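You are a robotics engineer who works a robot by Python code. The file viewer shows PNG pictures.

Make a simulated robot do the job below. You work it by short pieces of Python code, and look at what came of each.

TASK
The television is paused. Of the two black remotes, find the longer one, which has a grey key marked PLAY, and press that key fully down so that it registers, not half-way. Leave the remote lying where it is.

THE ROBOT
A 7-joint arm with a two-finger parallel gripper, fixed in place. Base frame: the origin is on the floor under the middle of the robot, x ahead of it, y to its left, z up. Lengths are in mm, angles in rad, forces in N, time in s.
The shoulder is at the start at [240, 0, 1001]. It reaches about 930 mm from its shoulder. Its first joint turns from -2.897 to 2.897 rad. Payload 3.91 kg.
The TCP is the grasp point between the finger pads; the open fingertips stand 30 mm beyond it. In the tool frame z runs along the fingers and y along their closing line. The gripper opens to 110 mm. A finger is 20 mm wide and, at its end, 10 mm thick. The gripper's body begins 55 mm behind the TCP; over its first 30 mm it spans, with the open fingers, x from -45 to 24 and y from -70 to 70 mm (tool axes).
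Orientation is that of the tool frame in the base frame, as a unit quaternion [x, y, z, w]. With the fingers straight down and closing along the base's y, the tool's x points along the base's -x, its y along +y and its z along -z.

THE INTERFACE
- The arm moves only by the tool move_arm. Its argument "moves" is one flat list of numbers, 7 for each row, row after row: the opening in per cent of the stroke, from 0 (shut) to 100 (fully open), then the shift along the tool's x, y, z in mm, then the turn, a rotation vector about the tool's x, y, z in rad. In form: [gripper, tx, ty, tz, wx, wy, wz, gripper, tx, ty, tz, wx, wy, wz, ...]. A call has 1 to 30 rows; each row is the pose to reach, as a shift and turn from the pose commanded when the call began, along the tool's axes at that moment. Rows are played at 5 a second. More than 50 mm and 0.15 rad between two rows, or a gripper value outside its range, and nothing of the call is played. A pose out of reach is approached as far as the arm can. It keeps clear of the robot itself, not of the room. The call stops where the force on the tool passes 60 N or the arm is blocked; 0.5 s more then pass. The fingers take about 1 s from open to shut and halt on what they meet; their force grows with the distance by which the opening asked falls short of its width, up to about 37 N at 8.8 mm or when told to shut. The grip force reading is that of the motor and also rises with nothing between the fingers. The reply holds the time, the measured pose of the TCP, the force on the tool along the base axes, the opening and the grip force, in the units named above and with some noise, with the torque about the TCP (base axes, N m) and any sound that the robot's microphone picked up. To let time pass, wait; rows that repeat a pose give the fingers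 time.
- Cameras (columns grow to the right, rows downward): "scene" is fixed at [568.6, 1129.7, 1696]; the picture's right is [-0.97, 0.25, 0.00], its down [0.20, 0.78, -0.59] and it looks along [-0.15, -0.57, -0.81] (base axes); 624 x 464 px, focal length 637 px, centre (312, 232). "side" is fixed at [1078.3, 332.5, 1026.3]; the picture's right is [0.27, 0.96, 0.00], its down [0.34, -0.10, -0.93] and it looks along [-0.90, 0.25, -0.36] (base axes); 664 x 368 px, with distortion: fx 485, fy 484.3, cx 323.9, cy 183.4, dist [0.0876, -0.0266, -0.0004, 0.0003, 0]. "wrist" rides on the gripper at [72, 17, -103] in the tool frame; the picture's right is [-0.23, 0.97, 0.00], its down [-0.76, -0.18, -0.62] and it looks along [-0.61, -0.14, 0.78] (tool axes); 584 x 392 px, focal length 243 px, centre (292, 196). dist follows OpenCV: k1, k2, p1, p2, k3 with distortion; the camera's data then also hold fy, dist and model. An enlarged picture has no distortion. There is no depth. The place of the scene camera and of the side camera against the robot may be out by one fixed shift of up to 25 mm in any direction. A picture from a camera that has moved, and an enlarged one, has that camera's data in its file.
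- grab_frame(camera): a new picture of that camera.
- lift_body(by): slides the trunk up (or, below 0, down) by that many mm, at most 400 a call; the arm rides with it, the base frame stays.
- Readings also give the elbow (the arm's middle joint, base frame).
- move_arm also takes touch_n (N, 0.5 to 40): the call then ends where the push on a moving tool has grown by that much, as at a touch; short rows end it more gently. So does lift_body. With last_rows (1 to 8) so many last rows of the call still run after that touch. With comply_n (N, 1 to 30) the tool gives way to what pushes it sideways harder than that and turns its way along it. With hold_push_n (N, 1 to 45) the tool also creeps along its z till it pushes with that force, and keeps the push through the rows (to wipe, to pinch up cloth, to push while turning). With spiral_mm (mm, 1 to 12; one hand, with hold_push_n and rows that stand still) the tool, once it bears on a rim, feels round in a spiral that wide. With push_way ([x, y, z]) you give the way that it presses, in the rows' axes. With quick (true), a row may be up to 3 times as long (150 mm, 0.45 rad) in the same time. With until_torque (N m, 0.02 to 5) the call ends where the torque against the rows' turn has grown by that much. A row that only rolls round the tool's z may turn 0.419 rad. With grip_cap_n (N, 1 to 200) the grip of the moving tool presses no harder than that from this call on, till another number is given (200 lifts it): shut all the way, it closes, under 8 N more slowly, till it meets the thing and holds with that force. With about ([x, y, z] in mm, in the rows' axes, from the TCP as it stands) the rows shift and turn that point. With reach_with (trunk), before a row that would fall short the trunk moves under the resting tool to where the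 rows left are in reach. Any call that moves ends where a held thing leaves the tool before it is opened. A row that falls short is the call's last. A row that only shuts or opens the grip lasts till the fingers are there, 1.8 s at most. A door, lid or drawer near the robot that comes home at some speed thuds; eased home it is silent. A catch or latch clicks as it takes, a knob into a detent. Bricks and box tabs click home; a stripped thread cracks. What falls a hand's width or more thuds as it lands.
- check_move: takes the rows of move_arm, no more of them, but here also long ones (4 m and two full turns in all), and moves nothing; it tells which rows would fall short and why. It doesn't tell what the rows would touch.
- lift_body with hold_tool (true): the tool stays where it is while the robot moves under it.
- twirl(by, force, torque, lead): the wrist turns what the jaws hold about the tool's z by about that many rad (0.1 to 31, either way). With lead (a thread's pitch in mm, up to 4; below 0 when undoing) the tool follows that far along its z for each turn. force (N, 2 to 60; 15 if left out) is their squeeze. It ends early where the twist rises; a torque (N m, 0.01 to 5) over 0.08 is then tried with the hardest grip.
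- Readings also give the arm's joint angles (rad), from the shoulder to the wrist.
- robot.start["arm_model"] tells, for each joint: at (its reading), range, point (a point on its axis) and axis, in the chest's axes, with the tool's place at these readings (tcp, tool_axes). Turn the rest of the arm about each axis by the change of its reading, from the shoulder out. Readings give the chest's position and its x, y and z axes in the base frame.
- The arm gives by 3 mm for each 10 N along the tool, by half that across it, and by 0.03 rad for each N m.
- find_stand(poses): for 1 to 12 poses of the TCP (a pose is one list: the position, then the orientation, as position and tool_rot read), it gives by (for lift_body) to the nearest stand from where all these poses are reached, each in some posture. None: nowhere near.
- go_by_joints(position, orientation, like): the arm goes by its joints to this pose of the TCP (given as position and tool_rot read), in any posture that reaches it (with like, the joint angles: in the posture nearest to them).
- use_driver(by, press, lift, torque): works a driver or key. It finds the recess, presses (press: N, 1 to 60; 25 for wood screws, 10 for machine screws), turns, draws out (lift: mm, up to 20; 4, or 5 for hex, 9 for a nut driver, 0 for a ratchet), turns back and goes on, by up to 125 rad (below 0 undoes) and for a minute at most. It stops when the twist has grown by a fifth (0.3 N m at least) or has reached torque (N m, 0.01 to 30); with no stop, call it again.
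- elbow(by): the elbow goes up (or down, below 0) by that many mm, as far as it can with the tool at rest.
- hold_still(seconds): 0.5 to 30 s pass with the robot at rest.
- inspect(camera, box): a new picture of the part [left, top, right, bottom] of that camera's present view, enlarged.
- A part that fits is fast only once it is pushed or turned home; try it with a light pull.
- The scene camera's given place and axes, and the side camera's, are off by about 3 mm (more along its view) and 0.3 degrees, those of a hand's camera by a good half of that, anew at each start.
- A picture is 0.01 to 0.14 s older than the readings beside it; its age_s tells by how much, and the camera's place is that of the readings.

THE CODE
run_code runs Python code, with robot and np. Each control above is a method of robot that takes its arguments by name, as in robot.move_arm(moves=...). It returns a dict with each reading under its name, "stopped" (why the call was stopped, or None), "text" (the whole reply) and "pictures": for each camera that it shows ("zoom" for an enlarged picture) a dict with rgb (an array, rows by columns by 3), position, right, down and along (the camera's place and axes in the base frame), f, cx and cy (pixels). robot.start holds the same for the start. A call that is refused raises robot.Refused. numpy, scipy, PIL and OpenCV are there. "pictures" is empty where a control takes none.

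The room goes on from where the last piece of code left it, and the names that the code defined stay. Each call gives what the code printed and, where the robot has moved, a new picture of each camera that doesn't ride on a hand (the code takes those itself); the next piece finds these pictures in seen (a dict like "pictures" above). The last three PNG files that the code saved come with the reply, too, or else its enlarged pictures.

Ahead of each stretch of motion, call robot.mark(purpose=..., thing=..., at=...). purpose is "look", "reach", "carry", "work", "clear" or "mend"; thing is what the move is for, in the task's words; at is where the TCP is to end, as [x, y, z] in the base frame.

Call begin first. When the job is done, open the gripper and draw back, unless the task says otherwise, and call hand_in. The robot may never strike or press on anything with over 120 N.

Request:
begin()

```text
The code runs in /workdir/runs/start0.
t: 0.0
position: [87.0, 399.0, 863.5]
tool_rot: [0.0, 1.0, 0.0, 0.0]
wrist_force: [0.7, 0.2, -0.7]
ft_torque: [0.0, 0.02, 0.01]
opening: 109.8
gripper_force: 0.0
joint angles: [-0.908, 1.623, -1.419, 2.058, -1.454, 1.681, -0.166]
elbow: [434.5, 303.2, 1026.5]
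trunk travel left (down, up): [-516.0, 166.0]
chest position: [141.0, -0.5, 1002.3]
chest axes: [[1.0, 0.0, 0.0], [0.0, 1.0, 0.0], [0.0, 0.0, 1.0]]
at 0 s; pictures: scene, side
```

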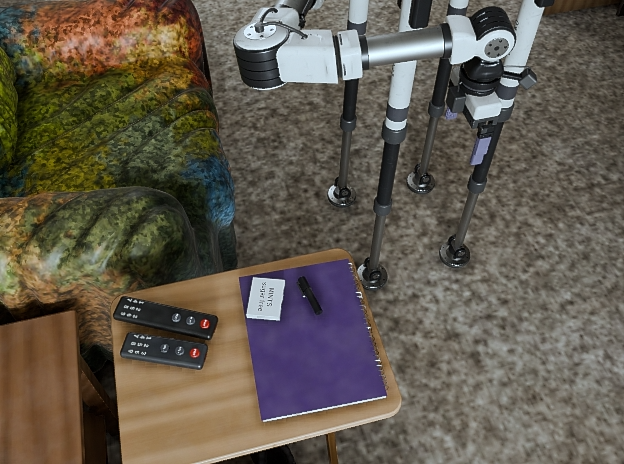

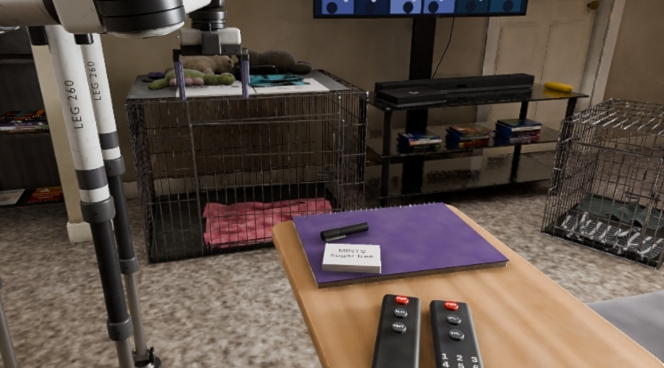

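```python
from PIL import Image
a=robot.inspect(camera="scene", box=[105,280,235,380])
b=robot.inspect(camera="side", box=[360,280,500,368])
for n,r in (('a',a),('b',b)):
    z=r['pictures']['zoom']; print({k:v for k,v in z.items() if k!='rgb'}, z['rgb'].shape)
    Image.fromarray(z['rgb']).save(n+'.png')
print(robot.start.keys()); print(robot.start['arm_model'])
for c,z in robot.start['pictures'].items(): print(c,{k:v for k,v in z.items() if k!='rgb'})
```

```text
{'position': array([ 568.6, 1129.7, 1696. ]), 'right': array([-0.9679,  0.2513,  0.    ]), 'down': array([ 0.2028,  0.7809, -0.5908]), 'along': array([-0.1485, -0.5718, -0.8068]), 'f': 2957.6, 'cx': 970.9, 'cy': -222.7, 'age_s': 0.075} (464, 624, 3)
{'position': array([1078.3,  332.5, 1026.3]), 'right': array([0.2725, 0.9622, 0.    ]), 'down': array([ 0.3435, -0.0973, -0.9341]), 'along': array([-0.8987,  0.2546, -0.357 ]), 'f': 2057.7, 'cx': -111.9, 'cy': -405.0, 'age_s': 0.071} (370, 664, 3)
dict_keys(['stopped', 'text', 't', 'position', 'tool_rot', 'wrist_force', 'ft_torque', 'opening', 'gripper_force', 'joint angles', 'elbow', 'trunk travel left (down, up)', 'chest position', 'chest axes', 'pictures', 'arm_model'])
{'at': [-0.90722, 1.62228, -1.41825, 2.05809, -1.45334, 1.68093, -0.16563], 'range': [[-2.86234, 2.86234], [-1.15192, 2.16421], [-2.56563, 2.56563], [0.03491, 2.56563], [-2.86234, 2.86234], [-2.00713, 2.00713], [-3.00197, 3.00197]], 'point': [[100.0, 0.0, 100.0], [100.0, 0.0, 0.0], [166.4, 85.0, 5.6], [293.8, 304.5, 23.9], [187.1, 357.9, 40.7], [-52.9, 398.0, 67.6], [-52.9, 398.0, -2.4]], 'axis': [[0.0, 0.0, -1.0], [0.7878, -0.616, 0.0], [0.6151, 0.7867, 0.0515], [0.0883, -0.1337, 0.9871], [-0.9803, 0.164, 0.1099], [-0.1651, -0.9863, 0.0], [0.0, 0.0, -1.0]], 'slides': [False, False, False, False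, False, False, False], 'tcp': [-52.9, 398.0, -137.4], 'tool_axes': [[-1.0, 0.0001, 0.0], [0.0001, 1.0, 0.0], [0.0, 0.0, -1.0]]}
scene {'position': array([ 568.6, 1129.7, 1696. ]), 'right': array([-0.9679,  0.2513,  0.    ]), 'down': array([ 0.2028,  0.7809, -0.5908]), 'along': array([-0.1485, -0.5718, -0.8068]), 'f': 637.4, 'cx': 312.0, 'cy': 232.0, 'age_s': 0.075}
wrist {'position': array([ 14.5, 414.5, 965.9]), 'right': array([ 2.296e-01,  9.733e-01, -2.000e-04]), 'down': array([ 0.7611, -0.1795,  0.6233]), 'along': array([ 0.6066, -0.1433, -0.782 ]), 'f': 243.2, 'cx': 292.0, 'cy': 196.0, 'age_s': 0.036}
side {'position': array([1078.3,  332.5, 1026.3]), 'right': array([0.2725, 0.9622, 0.    ]), 'down': array([ 0.3435, -0.0973, -0.9341]), 'along': array([-0.8987,  0.2546, -0.357 ]), 'f': 485.0, 'cx': 323.9, 'cy': 183.4, 'fy': 484.3, 'dist': array([ 0.0876, -0.0266, -0.0004,  0.0003,  0.    ]), 'model': 'radial', 'age_s': 0.071}
at 0 s; pictures: a.png, b.png
```

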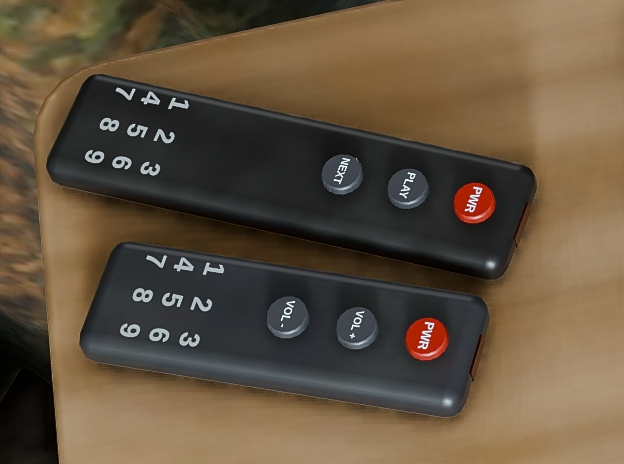

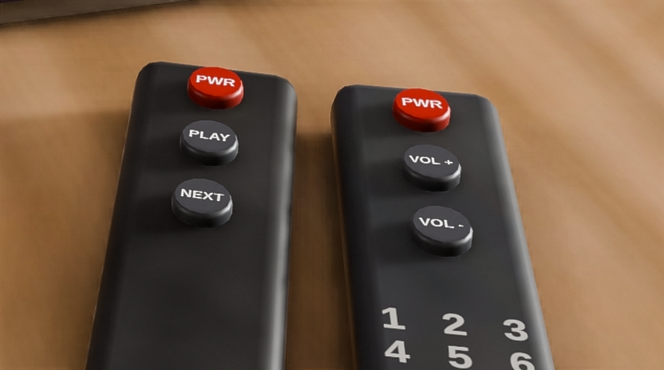

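```python
def ray(z,u,v):
    d=z['along']+z['right']*(u-z['cx'])/z['f']+z['down']*(v-z['cy'])/z.get('fy',z['f'])
    return np.array(z['position'],float), d/np.linalg.norm(d)
def tri(rs):
    A=np.zeros((3,3));B=np.zeros(3)
    for p,d in rs:
        M=np.eye(3)-np.outer(d,d);A+=M;B+=M@p
    X=np.linalg.solve(A,B)
    return X,[round(float(np.linalg.norm(np.cross(X-p,d))),2) for p,d in rs]
def proj(z,X):
    d=np.array(X)-z['position']; w=d@z['along']
    return np.array([z['cx']+z['f']*(d@z['right'])/w, z['cy']+z.get('fy',z['f'])*(d@z['down'])/w])
za=a['pictures']['zoom'];zb=b['pictures']['zoom']
K={}
for n,pa,pb in [('PWR',(474.5,201),(215.5,81.5)),('PLAY',(408,186.5),(209,135.5)),('NEXT',(341.5,172),(202,195.5)),('PWR2',(427,337),(421.5,103)),('V+',(357,326),(432,160)),('V-',(287.5,315),(442.5,224))]:
    X,e=tri([ray(za,*pa),ray(zb,*pb)]);K[n]=X;print(n,X.round(1),e)
c=robot.inspect(camera="scene", box=[430,80,540,180])
d=robot.inspect(camera="side", box=[150,10,280,110])
Image.fromarray(c['pictures']['zoom']['rgb']).save('c.png')
Image.fromarray(d['pictures']['zoom']['rgb']).save('d.png')
Image.fromarray(robot.start['pictures']['wrist']['rgb']).save('w.png')
```

```text
PWR [618.  560.3 683.5] [0.96, 0.96]
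PLAY [641.8 547.7 683.8] [0.87, 0.87]
NEXT [665.7 535.  683.8] [0.85, 0.85]
PWR2 [643.9 612.1 683.6] [0.81, 0.81]
V+ [668.6 601.3 683.9] [0.87, 0.87]
V- [693.3 590.2 683.7] [0.95, 0.95]
at 0 s; pictures: c.png, d.png, w.png
```

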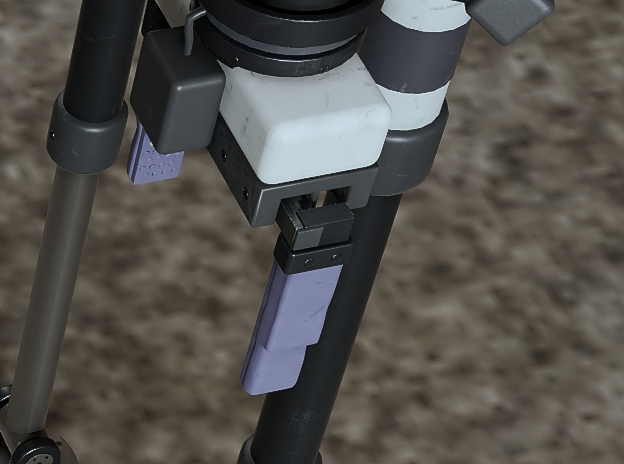

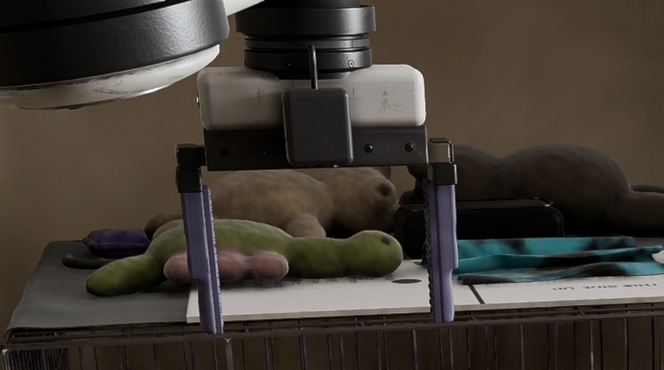

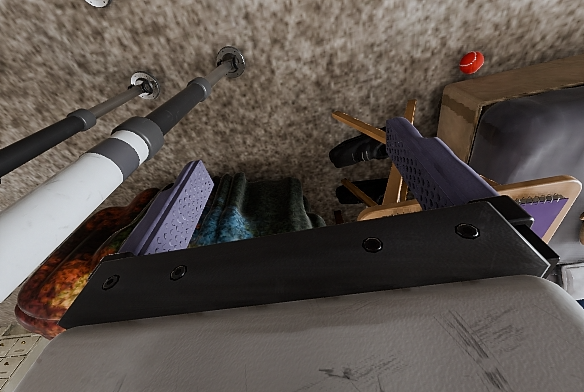

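```python
zc=c['pictures']['zoom'];zd=d['pictures']['zoom']
for y in (399-65,399-55,399+55,399+65):
    for x in (77,97):
        print(x,y,proj(zc,[x,y,833.5]).round(1),proj(zd,[x,y,833.5]).round(1))
print(tri([ray(zc,269,387),ray(zd,442,321)]))
print(tri([ray(zc,155,178),ray(zd,212,333)]))
e=robot.inspect(camera="scene", box=[440,100,500,172])
f=robot.inspect(camera="side", box=[165,55,265,110])
Image.fromarray(e['pictures']['zoom']['rgb']).resize((1248,928),Image.LANCZOS).save('c.png')
Image.fromarray(f['pictures']['zoom']['rgb']).resize((1328,740),Image.LANCZOS).save('d.png')
g=robot.inspect(camera="side", box=[300,0,540,120])
Image.fromarray(g['pictures']['zoom']['rgb']).save('tv.png')
```

```text
77 334 [176.  194.2] [226.4 334.6]
97 334 [130.7 202.8] [227.2 341.9]
77 344 [185.2 210.8] [245.7 333.6]
97 344 [139.7 219.4] [246.8 340.9]
77 454 [292.8 403.7] [451.3 322.8]
97 454 [245.1 413.4] [456.2 329.7]
77 464 [303.1 422.3] [469.4 321.9]
97 464 [255.2 432.1] [474.6 328.7]
(array([ 84.92392121, 447.42238948, 836.96614132]), [0.93, 0.93])
(array([ 83.68938416, 326.40083926, 836.45469139]), [0.54, 0.54])
at 0 s; pictures: c.png, d.png, tv.png
```

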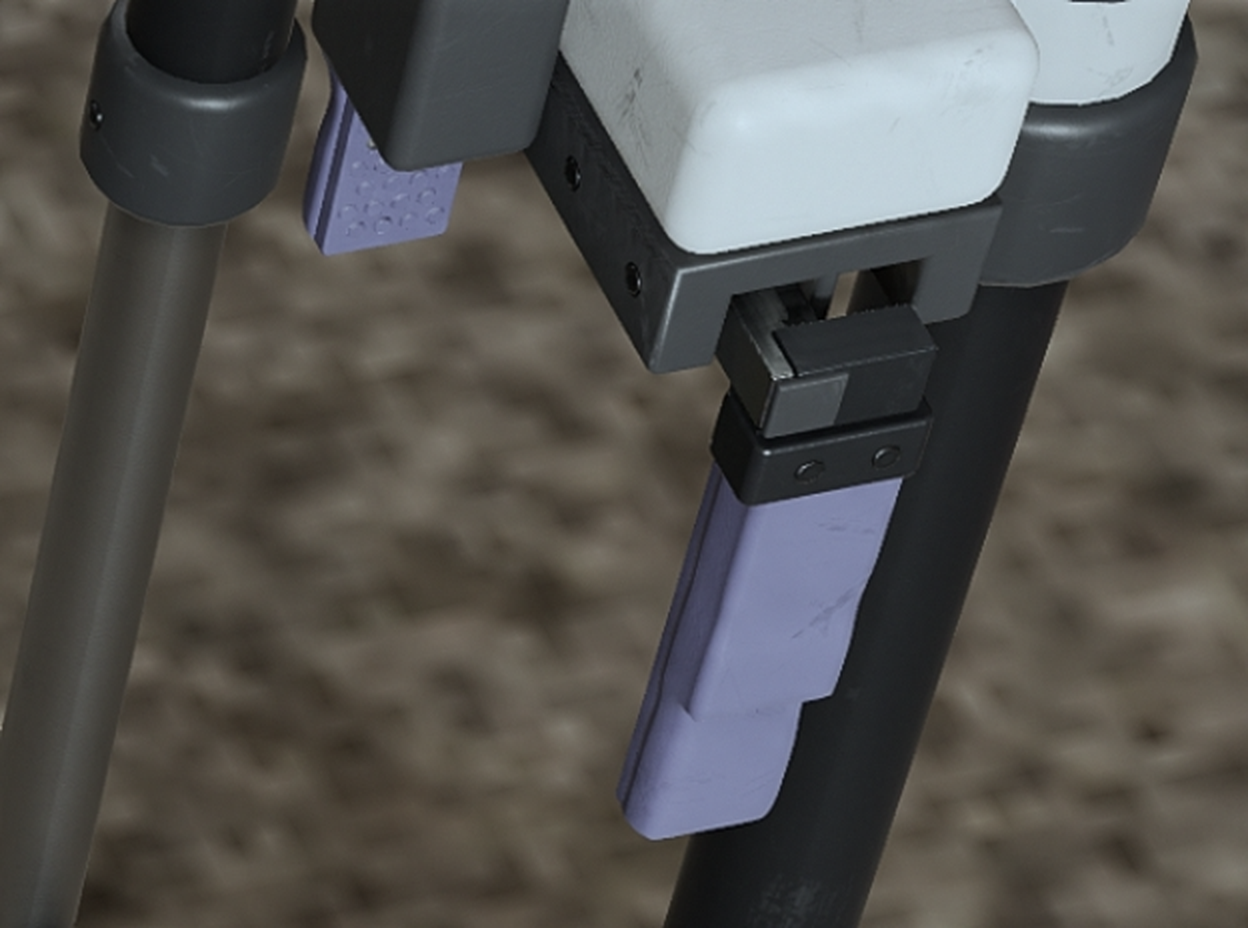

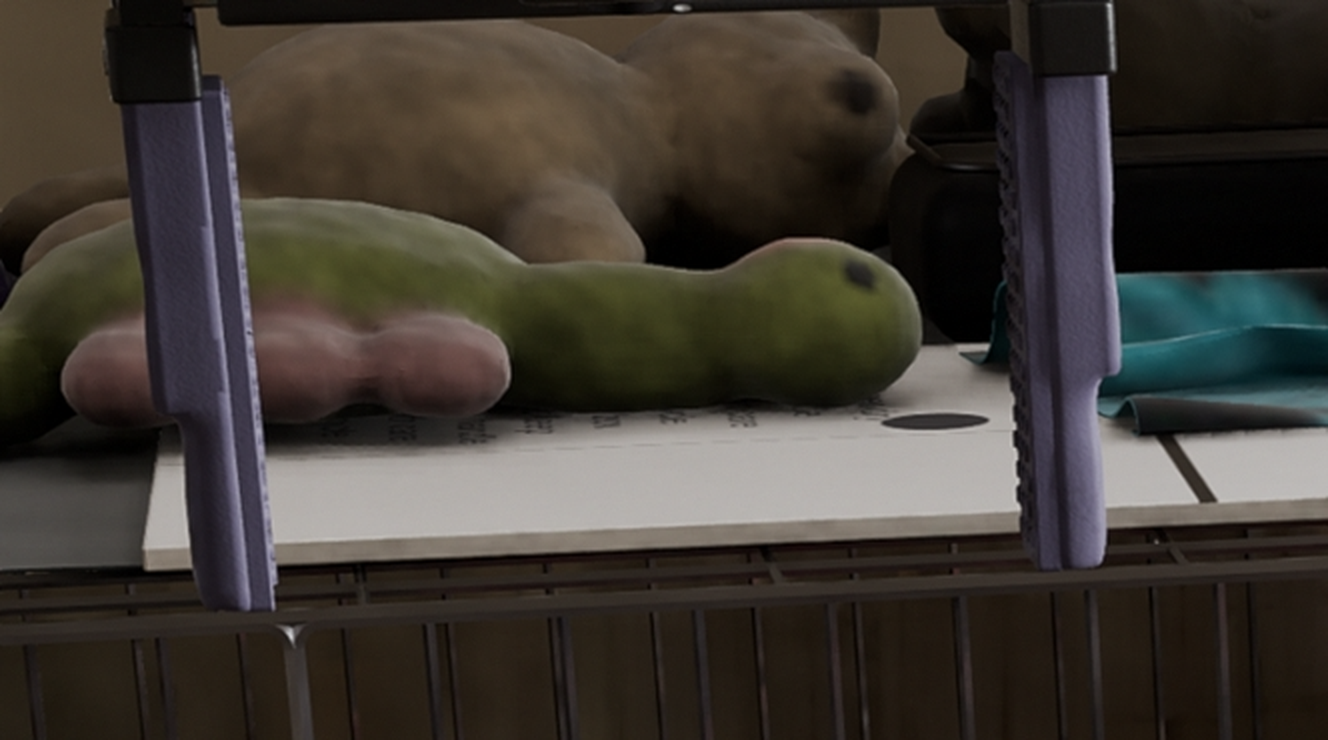

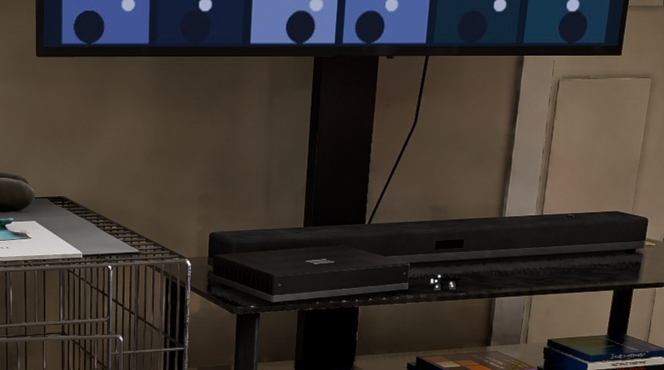

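```python
from scipy.spatial.transform import Rotation as Rot
off=np.array([2.7,12.1,-3.2])
key=K['PLAY']+off
ax=K['NEXT']-K['PWR']; yaw=np.arctan2(ax[1],ax[0]); print(key,np.degrees(yaw))
R0=Rot.from_quat([0,1,0,0]); P0=np.array([87.0,399.0,863.5])
R1=Rot.from_rotvec([0,0,yaw])*R0
P1=key+[0,0,30+50]
def rows_to(Pa,Ra,Pb,Rb,n,ga,gb):
    out=[];dt=Ra.inv().apply(Pb-Pa);dw=(Ra.inv()*Rb).as_rotvec()
    for i in range(1,n+1):
        s=(1-np.cos(np.pi*i/n))/2
        gs=min(1,i/(0.7*n))
        out+=[float(ga+(gb-ga)*gs),*map(float,dt*s),*map(float,dw*s)]
    return out
m=rows_to(P0,R0,P1,R1,21,100,0)
print(robot.check_move(moves=m)['text'])
m2=m+rows_to(P0,R0,key+[0,0,20],R1,1,0,0)
print(robot.check_move(moves=m2)['text'])
print(robot.find_stand(poses=[[*map(float,P1),*map(float,R1.as_quat())],[*map(float,key+[0,0,20]),*map(float,R1.as_quat())]])['text'])
```

```text
[644.47229882 559.77216025 680.55262486] -27.944303519153614
every row is in reach
every row is in reach
by: None
at 0 s; pictures: scene, side
```

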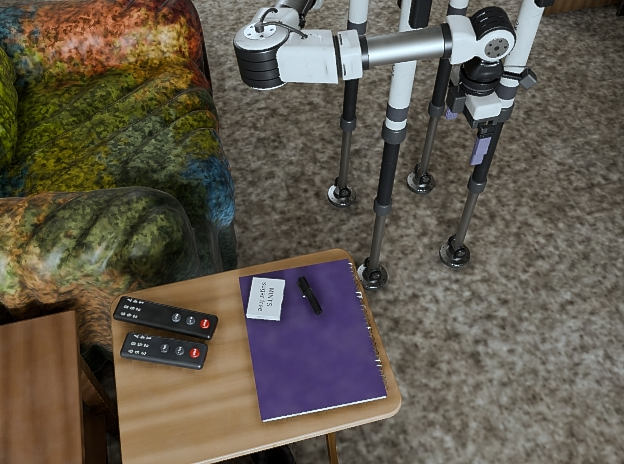

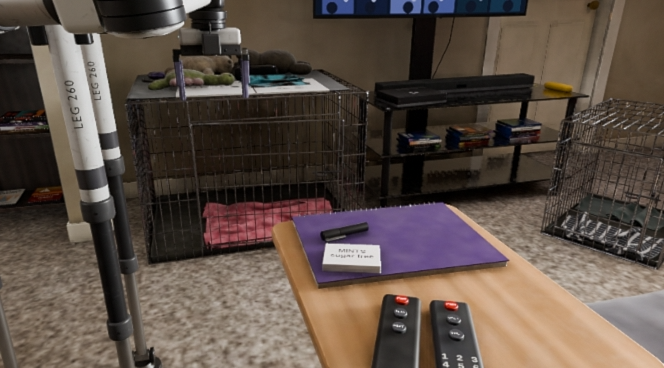

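```python
am=robot.start['arm_model'];ch=np.array(robot.start['chest position'])
q0=np.array(am['at']);pts=np.array(am['point']);axs=np.array(am['axis'])
def fk(q):
    R=np.eye(3);t=np.zeros(3);J=[]
    for i in range(7):
        J.append((R@pts[i]+t+ch,R@axs[i]))
        Ri=Rot.from_rotvec(axs[i]/np.linalg.norm(axs[i])*(q[i]-q0[i])).as_matrix()
        t=R@(pts[i]-Ri@pts[i])+t;R=R@Ri
    return R@np.array(am['tcp'])+t+ch,Rot.from_matrix(R@np.array(am['tool_axes']).T),J
def ik(q,P,Rt):
    q=q.copy()
    for _ in range(60):
        p,R,J=fk(q)
        e_=np.r_[(P-p)/300,(Rt*R.inv()).as_rotvec()]
        Jm=np.array([np.r_[np.cross(a_,p-o)/300,a_] for o,a_ in J]).T
        q+=Jm.T@np.linalg.solve(Jm@Jm.T+1e-4*np.eye(6),e_)*0.5
    return q,np.linalg.norm(e_)
q=q0.copy()
for i,r in enumerate(np.array(m2).reshape(-1,7)):
    P=P0+R0.apply(r[1:4]);Rt=R0*Rot.from_rotvec(r[4:])
    q,er=ik(q,P,Rt)
    if i%3==0: print(P.round(),q.round(2),round(er,4),fk(q)[2][3][0].round())
print(np.linalg.norm(fk(q)[2][5][0]-fk(q)[2][1][0]))
for dd in (0,10,20,40,80):
    u=np.array([-.585,-.81,0])*dd
    print(dd,robot.find_stand(poses=[[*map(float,P1+u),*map(float,R1.as_quat())]])['text'])
```

```text
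[ 90. 400. 863.] [-0.9   1.62 -1.42  2.05 -1.46  1.68 -0.17] 0.0 [ 436.  303. 1025.]
[135. 413. 855.] [-0.79  1.6  -1.43  2.06 -1.48  1.68 -0.24] 0.0 [ 469.  280. 1018.]
[226. 439. 838.] [-0.6   1.57 -1.46  2.02 -1.53  1.67 -0.4 ] 0.0 [ 519.  230. 1005.]
[345. 473. 816.] [-0.42  1.54 -1.5   1.87 -1.58  1.65 -0.63] 0.0 [554. 180. 993.]
[468. 509. 793.] [-0.36  1.52 -1.53  1.58 -1.62  1.61 -0.87] 0.0 [564. 160. 985.]
[570. 538. 774.] [-0.42  1.5  -1.54  1.21 -1.64  1.58 -1.09] 0.0 [555. 177. 980.]
[632. 556. 763.] [-0.52  1.5  -1.54  0.88 -1.65  1.55 -1.27] 0.0 [536. 208. 978.]
[644. 560. 701.] [-0.57  1.42 -1.57  0.74 -1.67  1.46 -1.34] 0.0 [521. 223. 948.]
697.1763364152229
0 by: None
10 by: 0.0
20 by: 0.0
40 by: 0.0
80 by: 0.0
at 0 s; pictures: scene, side
```

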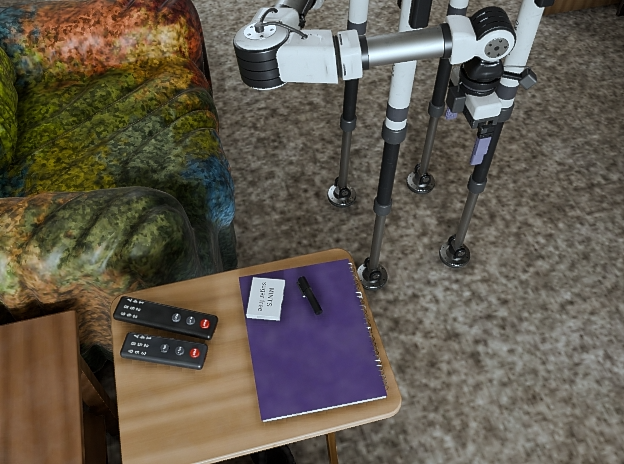

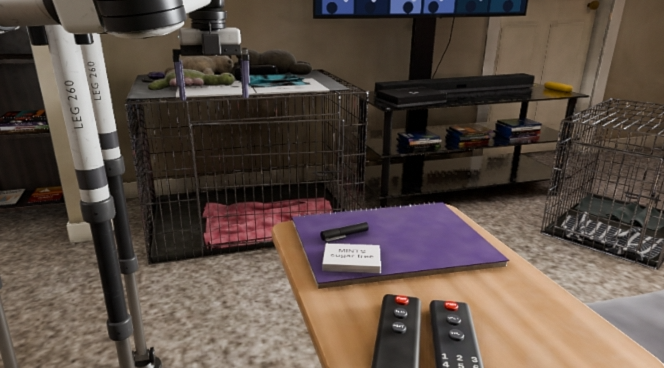

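```python
robot.mark(purpose="reach",thing="grey PLAY key of the longer black remote",at=[float(v) for v in P1])
r=robot.move_arm(moves=m);print(r['text'])
w=robot.grab_frame(camera="wrist")['pictures']['wrist'];Image.fromarray(w['rgb']).save('w.png')
uv=proj(w,key);print(uv)
zw=robot.inspect(camera="wrist",box=[int(uv[0]-75),int(uv[1]-50),int(uv[0]+75),int(uv[1]+50)])['pictures']['zoom']
Image.fromarray(zw['rgb']).save('zw.png');print(proj(zw,key))
zs=robot.inspect(camera="side",box=[310,235,500,345])['pictures']['zoom']
Image.fromarray(zs['rgb']).save('zs.png')
```

```text
t: 4.6
position: [644.2, 559.9, 760.4]
tool_rot: [0.238, 0.971, 0.0, -0.003]
wrist_force: [-0.5, -1.0, 0.3]
ft_torque: [0.02, -0.01, 0.0]
opening: 0.0
gripper_force: 28.8
joint angles: [-0.548, 1.504, -1.548, 0.789, -1.628, 1.541, -1.321]
elbow: [529.6, 218.5, 978.1]
joints allow a turn about the tool's z of: [4.363, -1.571]
trunk travel left (down, up): [-516.0, 166.0]
chest position: [140.4, -1.1, 1001.1]
chest axes: [[1.0, 0.0, 0.0], [0.0, 1.0, 0.0], [0.0, 0.0, 1.0]]
[292.46711464 124.10642833]
[293.81890446 196.35258071]
at 5 s; pictures: scene, side, w.png, zw.png, zs.png
```

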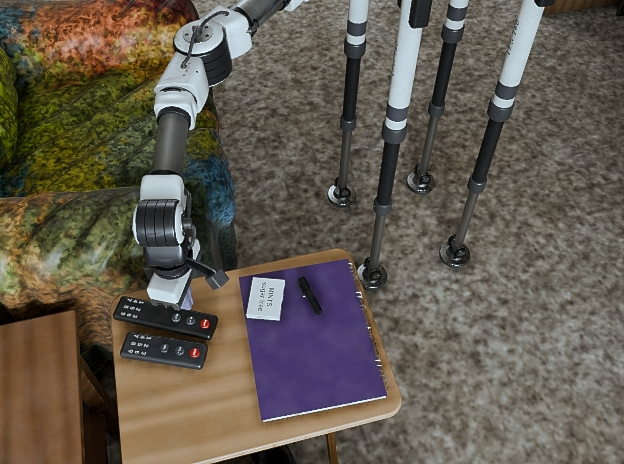

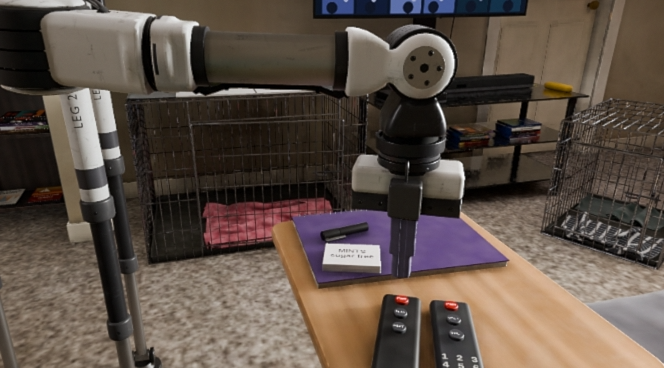

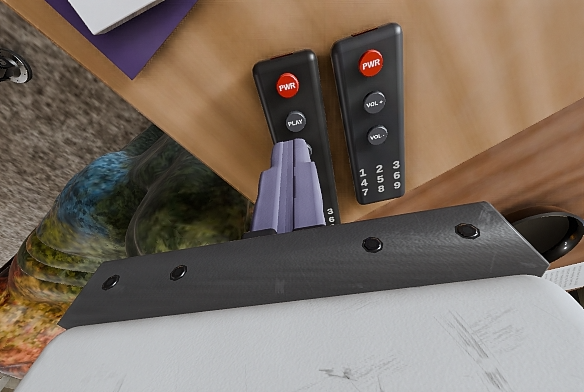

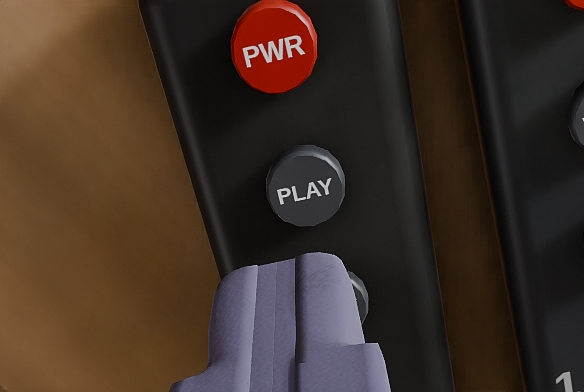

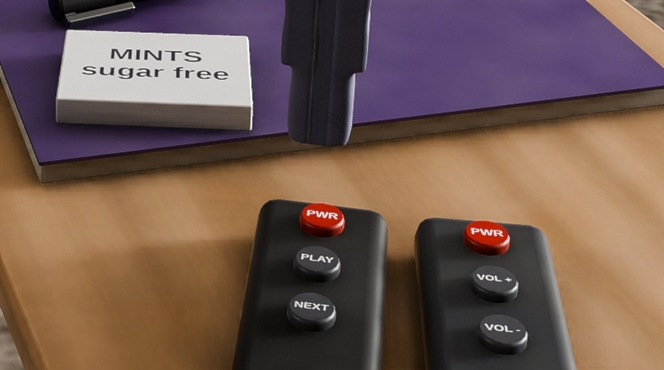

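```python
from scipy.optimize import least_squares
Pm=np.array(r['position']);Rm=Rot.from_quat(r['tool_rot'])
obs=[(zw,'PLAY',(304.5,190.5)),(zw,'PWR',(273.5,50.5)),(w,'PWR2',(371,64)),(w,'V+',(374.3,103)),(w,'V-',(377.3,136))]
def res(o):
    out=[]
    for z,n,uv in obs:
        p,dv=ray(z,*uv);out+=list(np.cross(K[n]+o-p,dv))
    p,dv=ray(zs,318,146);out+=list(2*np.cross(Pm+Rm.apply([-9,0,30])-(p+o),dv))
    return out
s=least_squares(res,off);print(s.x,np.round(s.fun,1))
key2=K['PLAY']+s.x;print(key2)
for x in (-10,0,10):
    print([proj(zw,Pm+Rm.apply([x,y,30])).round() for y in (-10,0,10)])
zc2=robot.inspect(camera="scene",box=[140,270,240,345])['pictures']['zoom']
Image.fromarray(zc2['rgb']).save('c.png')
print([proj(zc2,Pm+Rm.apply([x,y,30])-s.x).round() for x in (-10,10) for y in (-10,10)])
tv0=robot.inspect(camera="side", box=[300,0,540,120])['pictures']['zoom']['rgb'];Image.fromarray(tv0).save('tv.png')
```

```text
[ 2.90206239 13.95981701 -3.30507952] [ 0.5 -0.3  0.2  0.5 -0.5  0.2  0.5 -0.4  0.1  0.4  0.1  0.2  0.5 -0.
  0.3  0.7 -0.3 -1.2]
[644.6743612  561.63197725 680.44754534]
[array([247., 381.]), array([306., 370.]), array([366., 358.])]
[array([231., 330.]), array([292., 317.]), array([354., 304.])]
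[array([213., 273.]), array([277., 260.]), array([342., 246.])]
[array([267., 185.]), array([243., 246.]), array([335., 198.]), array([311., 260.])]
at 5 s; pictures: c.png, tv.png
```

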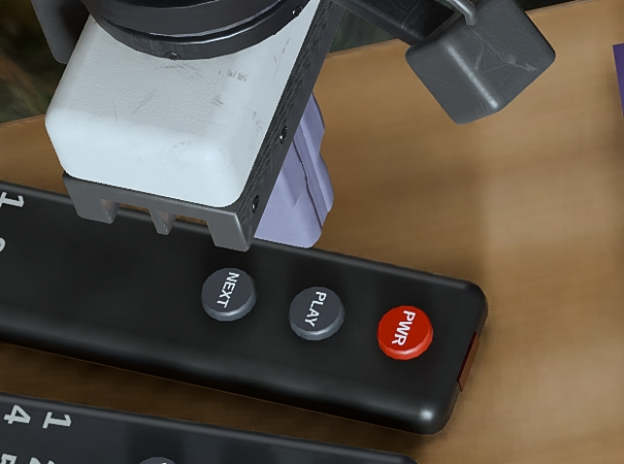

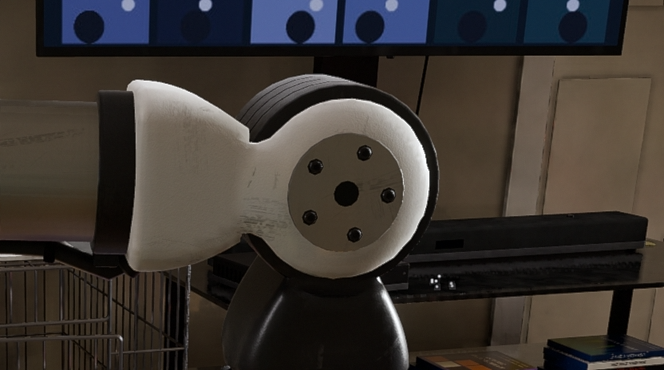

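```python
key2=np.array([644.6,561.8,680.4])
P2=key2+[0,0,30+4]
robot.mark(purpose="reach",thing="grey PLAY key of the longer black remote",at=[float(v) for v in P2])
r=robot.move_arm(moves=rows_to(P1,R1,P2,R1,6,0,0));print(r['text'])
BOX=[346,280,456,342]
z1=robot.inspect(camera="side",box=BOX)['pictures']['zoom']
Image.fromarray(z1['rgb']).resize((1328,740),Image.LANCZOS).save('zs.png')
print(z1['f'],proj(z1,K['PLAY'])*2,proj(z1,K['PLAY']+[0,0,1])*2)
```

```text
t: 6.1
position: [644.9, 561.6, 715.2]
tool_rot: [0.243, 0.97, 0.0, -0.002]
wrist_force: [0.5, 0.7, -0.3]
ft_torque: [0.01, -0.01, 0.01]
opening: 0.0
gripper_force: 28.8
joint angles: [-0.576, 1.445, -1.574, 0.735, -1.649, 1.477, -1.337]
elbow: [521.2, 225.0, 957.1]
joints allow a turn about the tool's z of: [4.363, -1.571]
trunk travel left (down, up): [-516.0, 166.0]
chest position: [140.4, -1.1, 1001.1]
chest axes: [[1.0, 0.0, 0.0], [0.0, 1.0, 0.0], [0.0, 0.0, 1.0]]
2913.5 [647.25548462 374.17860966] [647.82105013 365.57034531]
at 6 s; pictures: scene, side, zs.png
```

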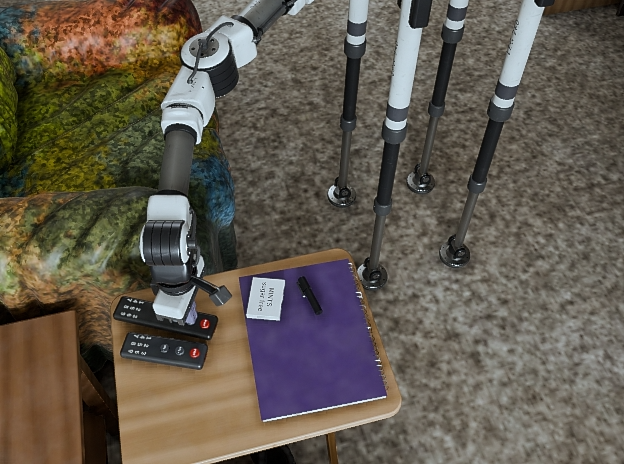

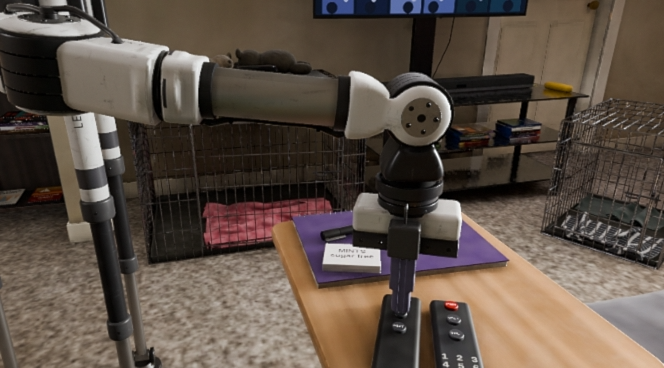

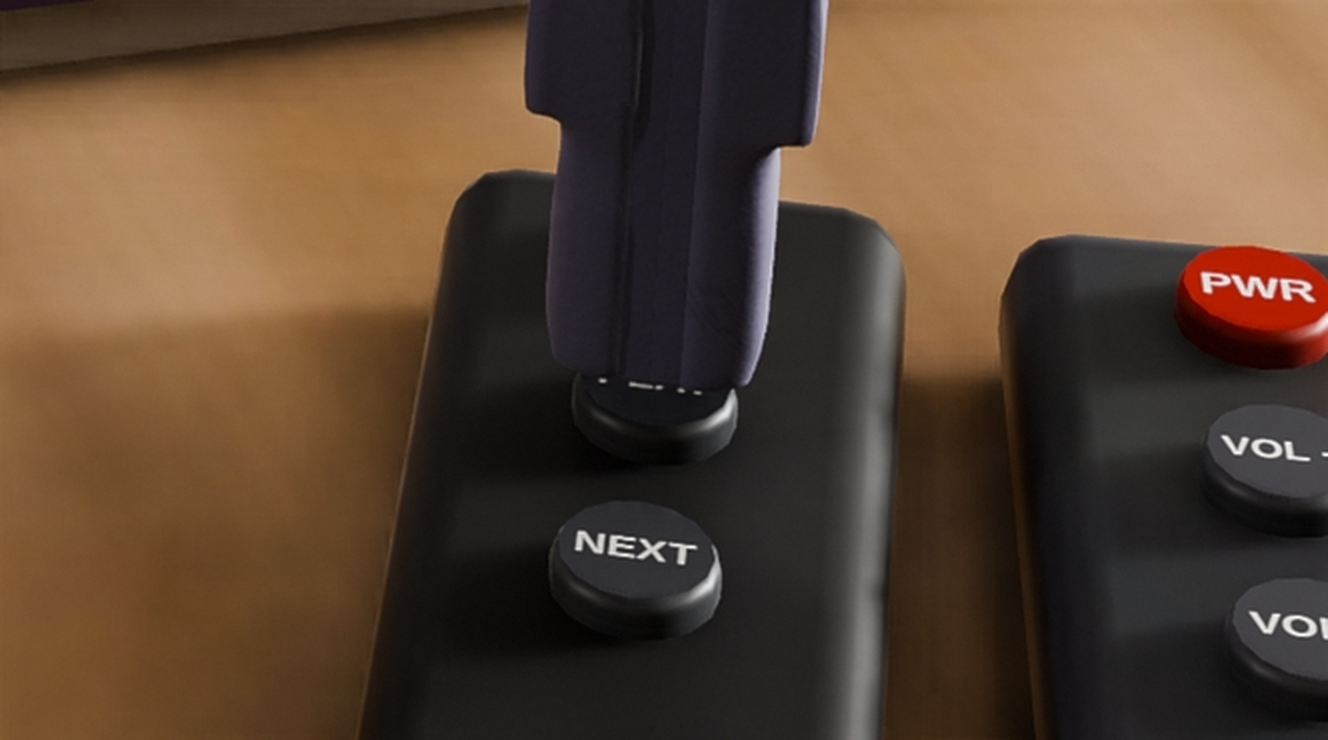

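```python
P3=P2-[0,0,9.5]
robot.mark(purpose="work",thing="grey PLAY key of the longer black remote",at=[float(v) for v in P3])
mv=[]
for dz in (2,4,5.5,7,8,9,9.5): mv+=[0,0,0,dz,0,0,0]
r=robot.move_arm(moves=mv);print(r['text'])
z2=robot.inspect(camera="side",box=BOX)['pictures']['zoom']
Image.fromarray(z2['rgb']).resize((1328,740),Image.LANCZOS).save('zs.png')
tv1=robot.inspect(camera="side", box=[300,0,540,120])['pictures']['zoom']['rgb'];Image.fromarray(tv1).save('tv.png')
```

```text
t: 7.8
position: [644.3, 560.7, 706.4]
tool_rot: [0.243, 0.97, 0.0, -0.001]
wrist_force: [-0.3, -0.6, 4.2]
ft_torque: [0.0, 0.03, 0.01]
opening: 0.0
gripper_force: 29.0
joint angles: [-0.579, 1.435, -1.578, 0.726, -1.653, 1.464, -1.342]
elbow: [520.1, 224.5, 952.9]
joints allow a turn about the tool's z of: [4.363, -1.571]
trunk travel left (down, up): [-516.0, 166.0]
chest position: [140.2, -1.3, 1001.2]
chest axes: [[1.0, 0.0, 0.0003], [0.0, 1.0, 0.0003], [-0.0003, -0.0003, 1.0]]
heard: click
at 8 s; pictures: scene, side, zs.png, tv.png
```

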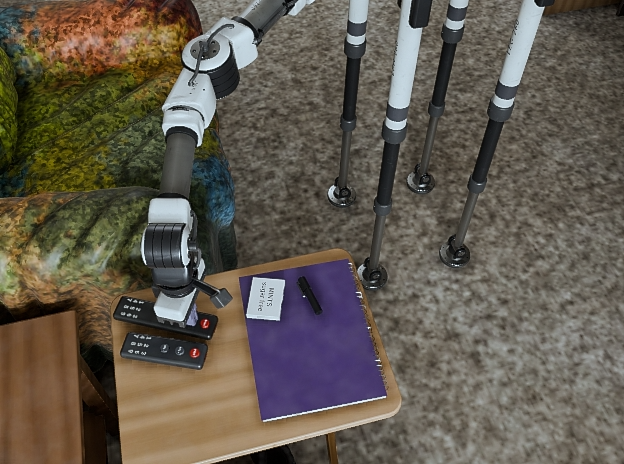

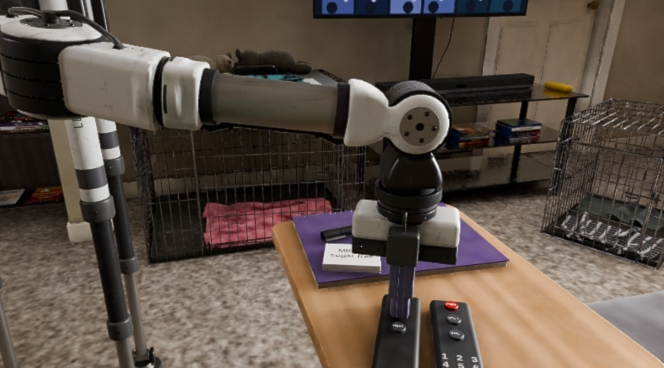

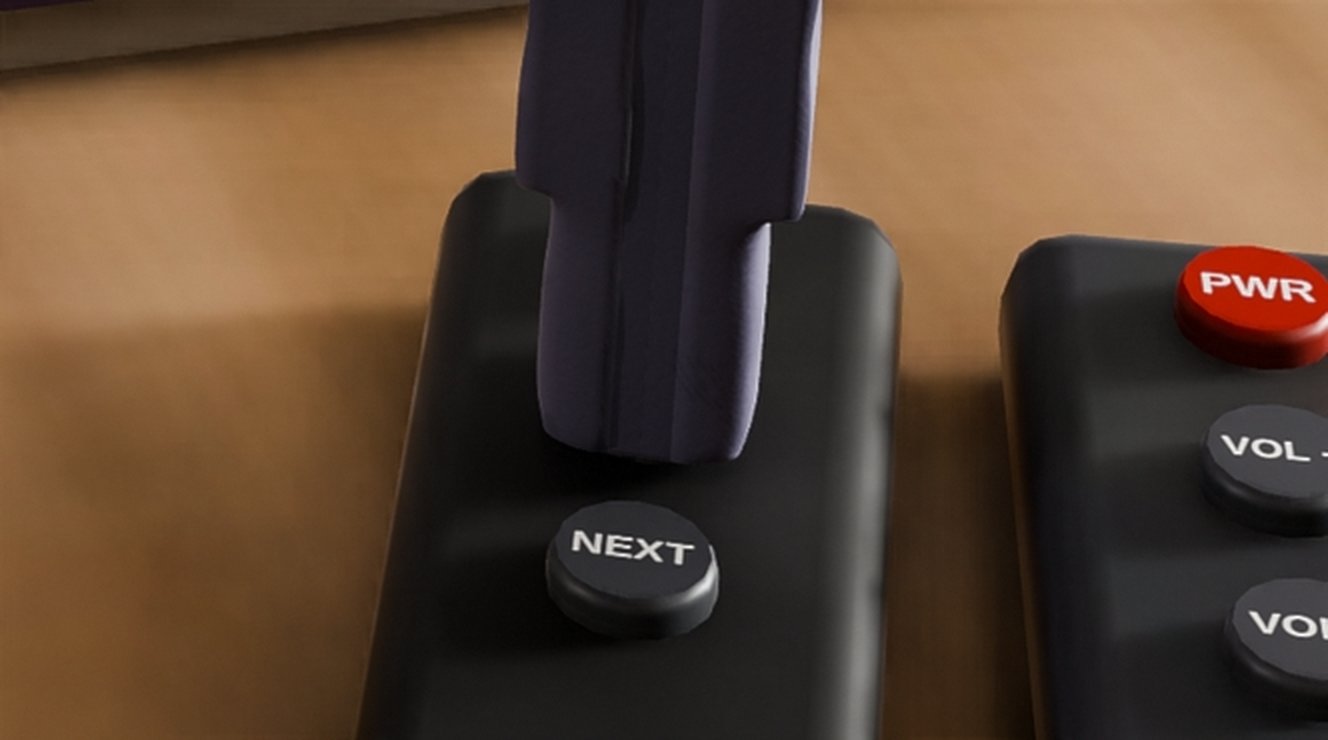

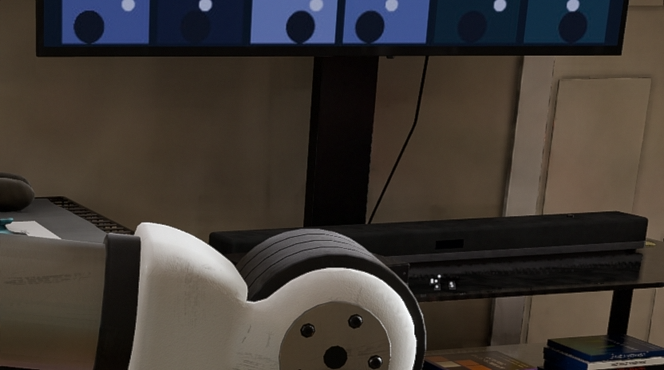

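```python
P4=P3-[0,0,1.5]
robot.mark(purpose="work",thing="grey PLAY key of the longer black remote",at=[float(v) for v in P4])
r=robot.move_arm(moves=[0,0,0,0.8,0,0,0, 0,0,0,1.5,0,0,0]);print(r['text'])
z3=robot.inspect(camera="side",box=BOX)['pictures']['zoom']
Image.fromarray(z3['rgb']).resize((1328,740),Image.LANCZOS).save('zs.png')
```

```text
t: 8.3
position: [644.3, 560.7, 706.4]
tool_rot: [0.243, 0.97, 0.0, -0.001]
wrist_force: [0.3, -0.3, 6.0]
ft_torque: [-0.05, -0.02, -0.01]
opening: 0.0
gripper_force: 29.0
joint angles: [-0.579, 1.435, -1.578, 0.726, -1.653, 1.464, -1.342]
elbow: [520.1, 224.5, 952.9]
joints allow a turn about the tool's z of: [4.363, -1.571]
trunk travel left (down, up): [-516.0, 166.0]
chest position: [140.1, -1.4, 1001.2]
chest axes: [[1.0, 0.0, 0.0004], [0.0, 1.0, 0.0004], [-0.0004, -0.0004, 1.0]]
at 8 s; pictures: scene, side, zs.png
```

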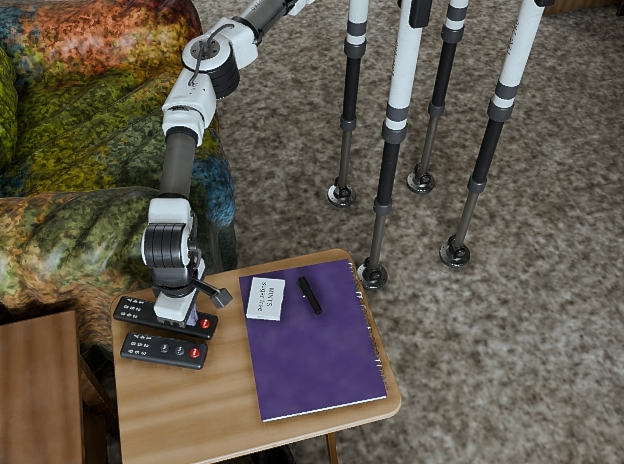

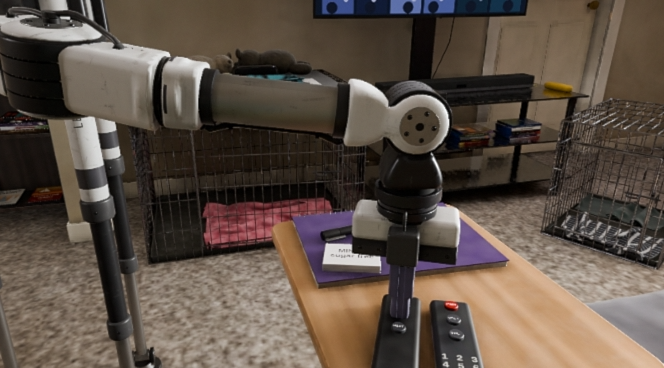

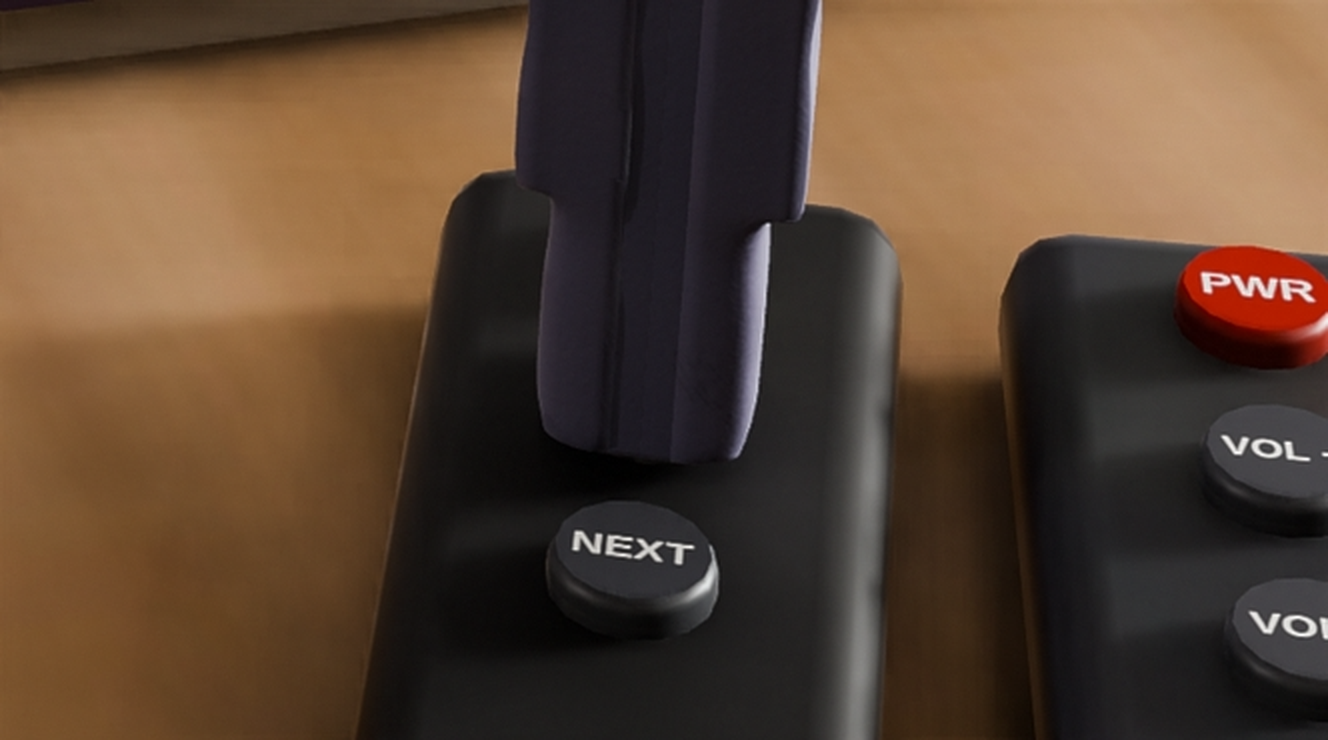

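```python
D=np.array([-25,-35,150.]);P5=P4+D
mv=[];n=10
for i in range(1,n+1):
    s_=(1-np.cos(np.pi*i/n))/2
    dv=np.array([D[0]*s_**2,D[1]*s_**2,D[2]*s_])
    mv+=[float(np.clip((i-3)/6,0,1)*100),*map(float,R1.inv().apply(dv)),0,0,0]
robot.mark(purpose="clear",thing="grey PLAY key of the longer black remote",at=[float(v) for v in P5])
r=robot.move_arm(moves=mv);print(r['text'])
Image.fromarray(robot.inspect(camera="scene", box=[105,280,235,380])['pictures']['zoom']['rgb']).save('a.png')
Image.fromarray(robot.inspect(camera="side", box=[360,280,500,368])['pictures']['zoom']['rgb']).save('b.png')
Image.fromarray(robot.inspect(camera="side", box=[300,0,540,120])['pictures']['zoom']['rgb']).save('tv.png')
```

```text
t: 10.8
position: [620.0, 525.3, 853.4]
tool_rot: [0.242, 0.97, -0.002, 0.003]
wrist_force: [-0.2, -0.5, -0.3]
ft_torque: [0.03, 0.02, 0.02]
opening: 109.5
gripper_force: 0.0
joint angles: [-0.4, 1.625, -1.484, 1.091, -1.566, 1.677, -1.159]
elbow: [556.3, 171.5, 1023.3]
joints allow a turn about the tool's z of: [4.189, -1.745]
trunk travel left (down, up): [-516.0, 166.0]
chest position: [139.8, -0.1, 998.3]
chest axes: [[1.0, 0.0, -0.0001], [0.0, 1.0, 0.0], [0.0001, 0.0, 1.0]]
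at 11 s; pictures: scene, side, a.png, b.png, tv.png
```

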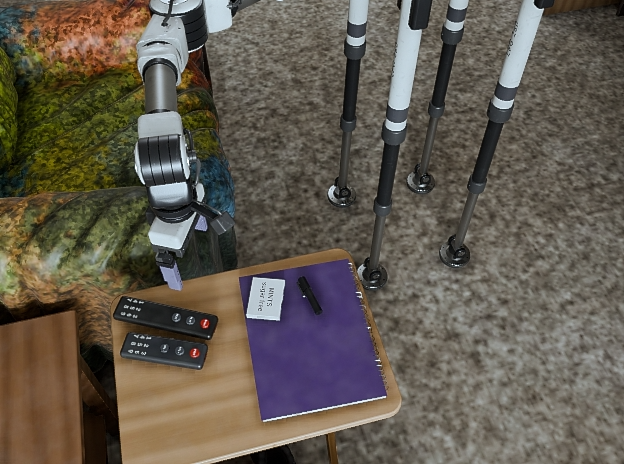

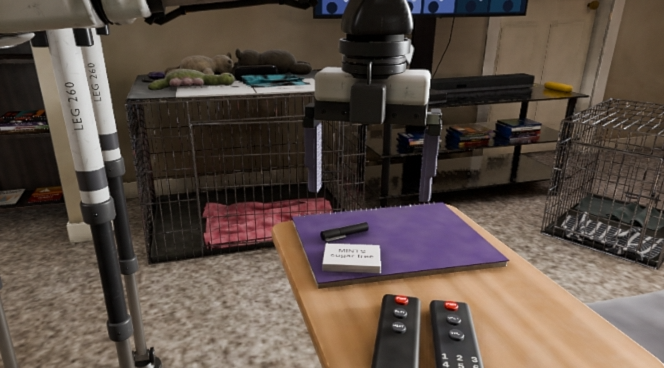

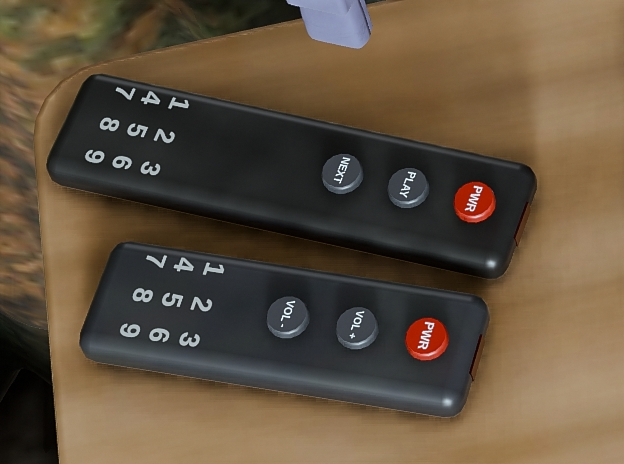

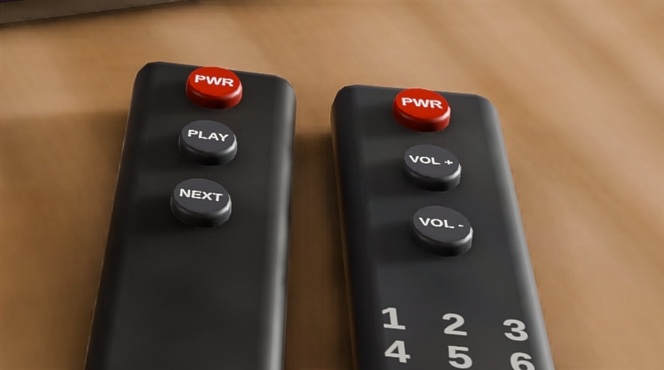

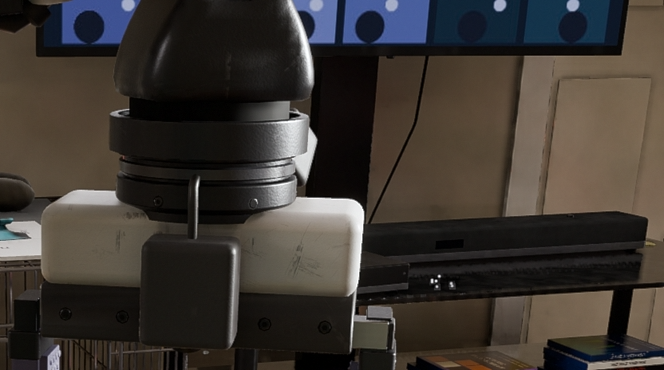

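Request:
hand_in()

```text
Handed in.
```

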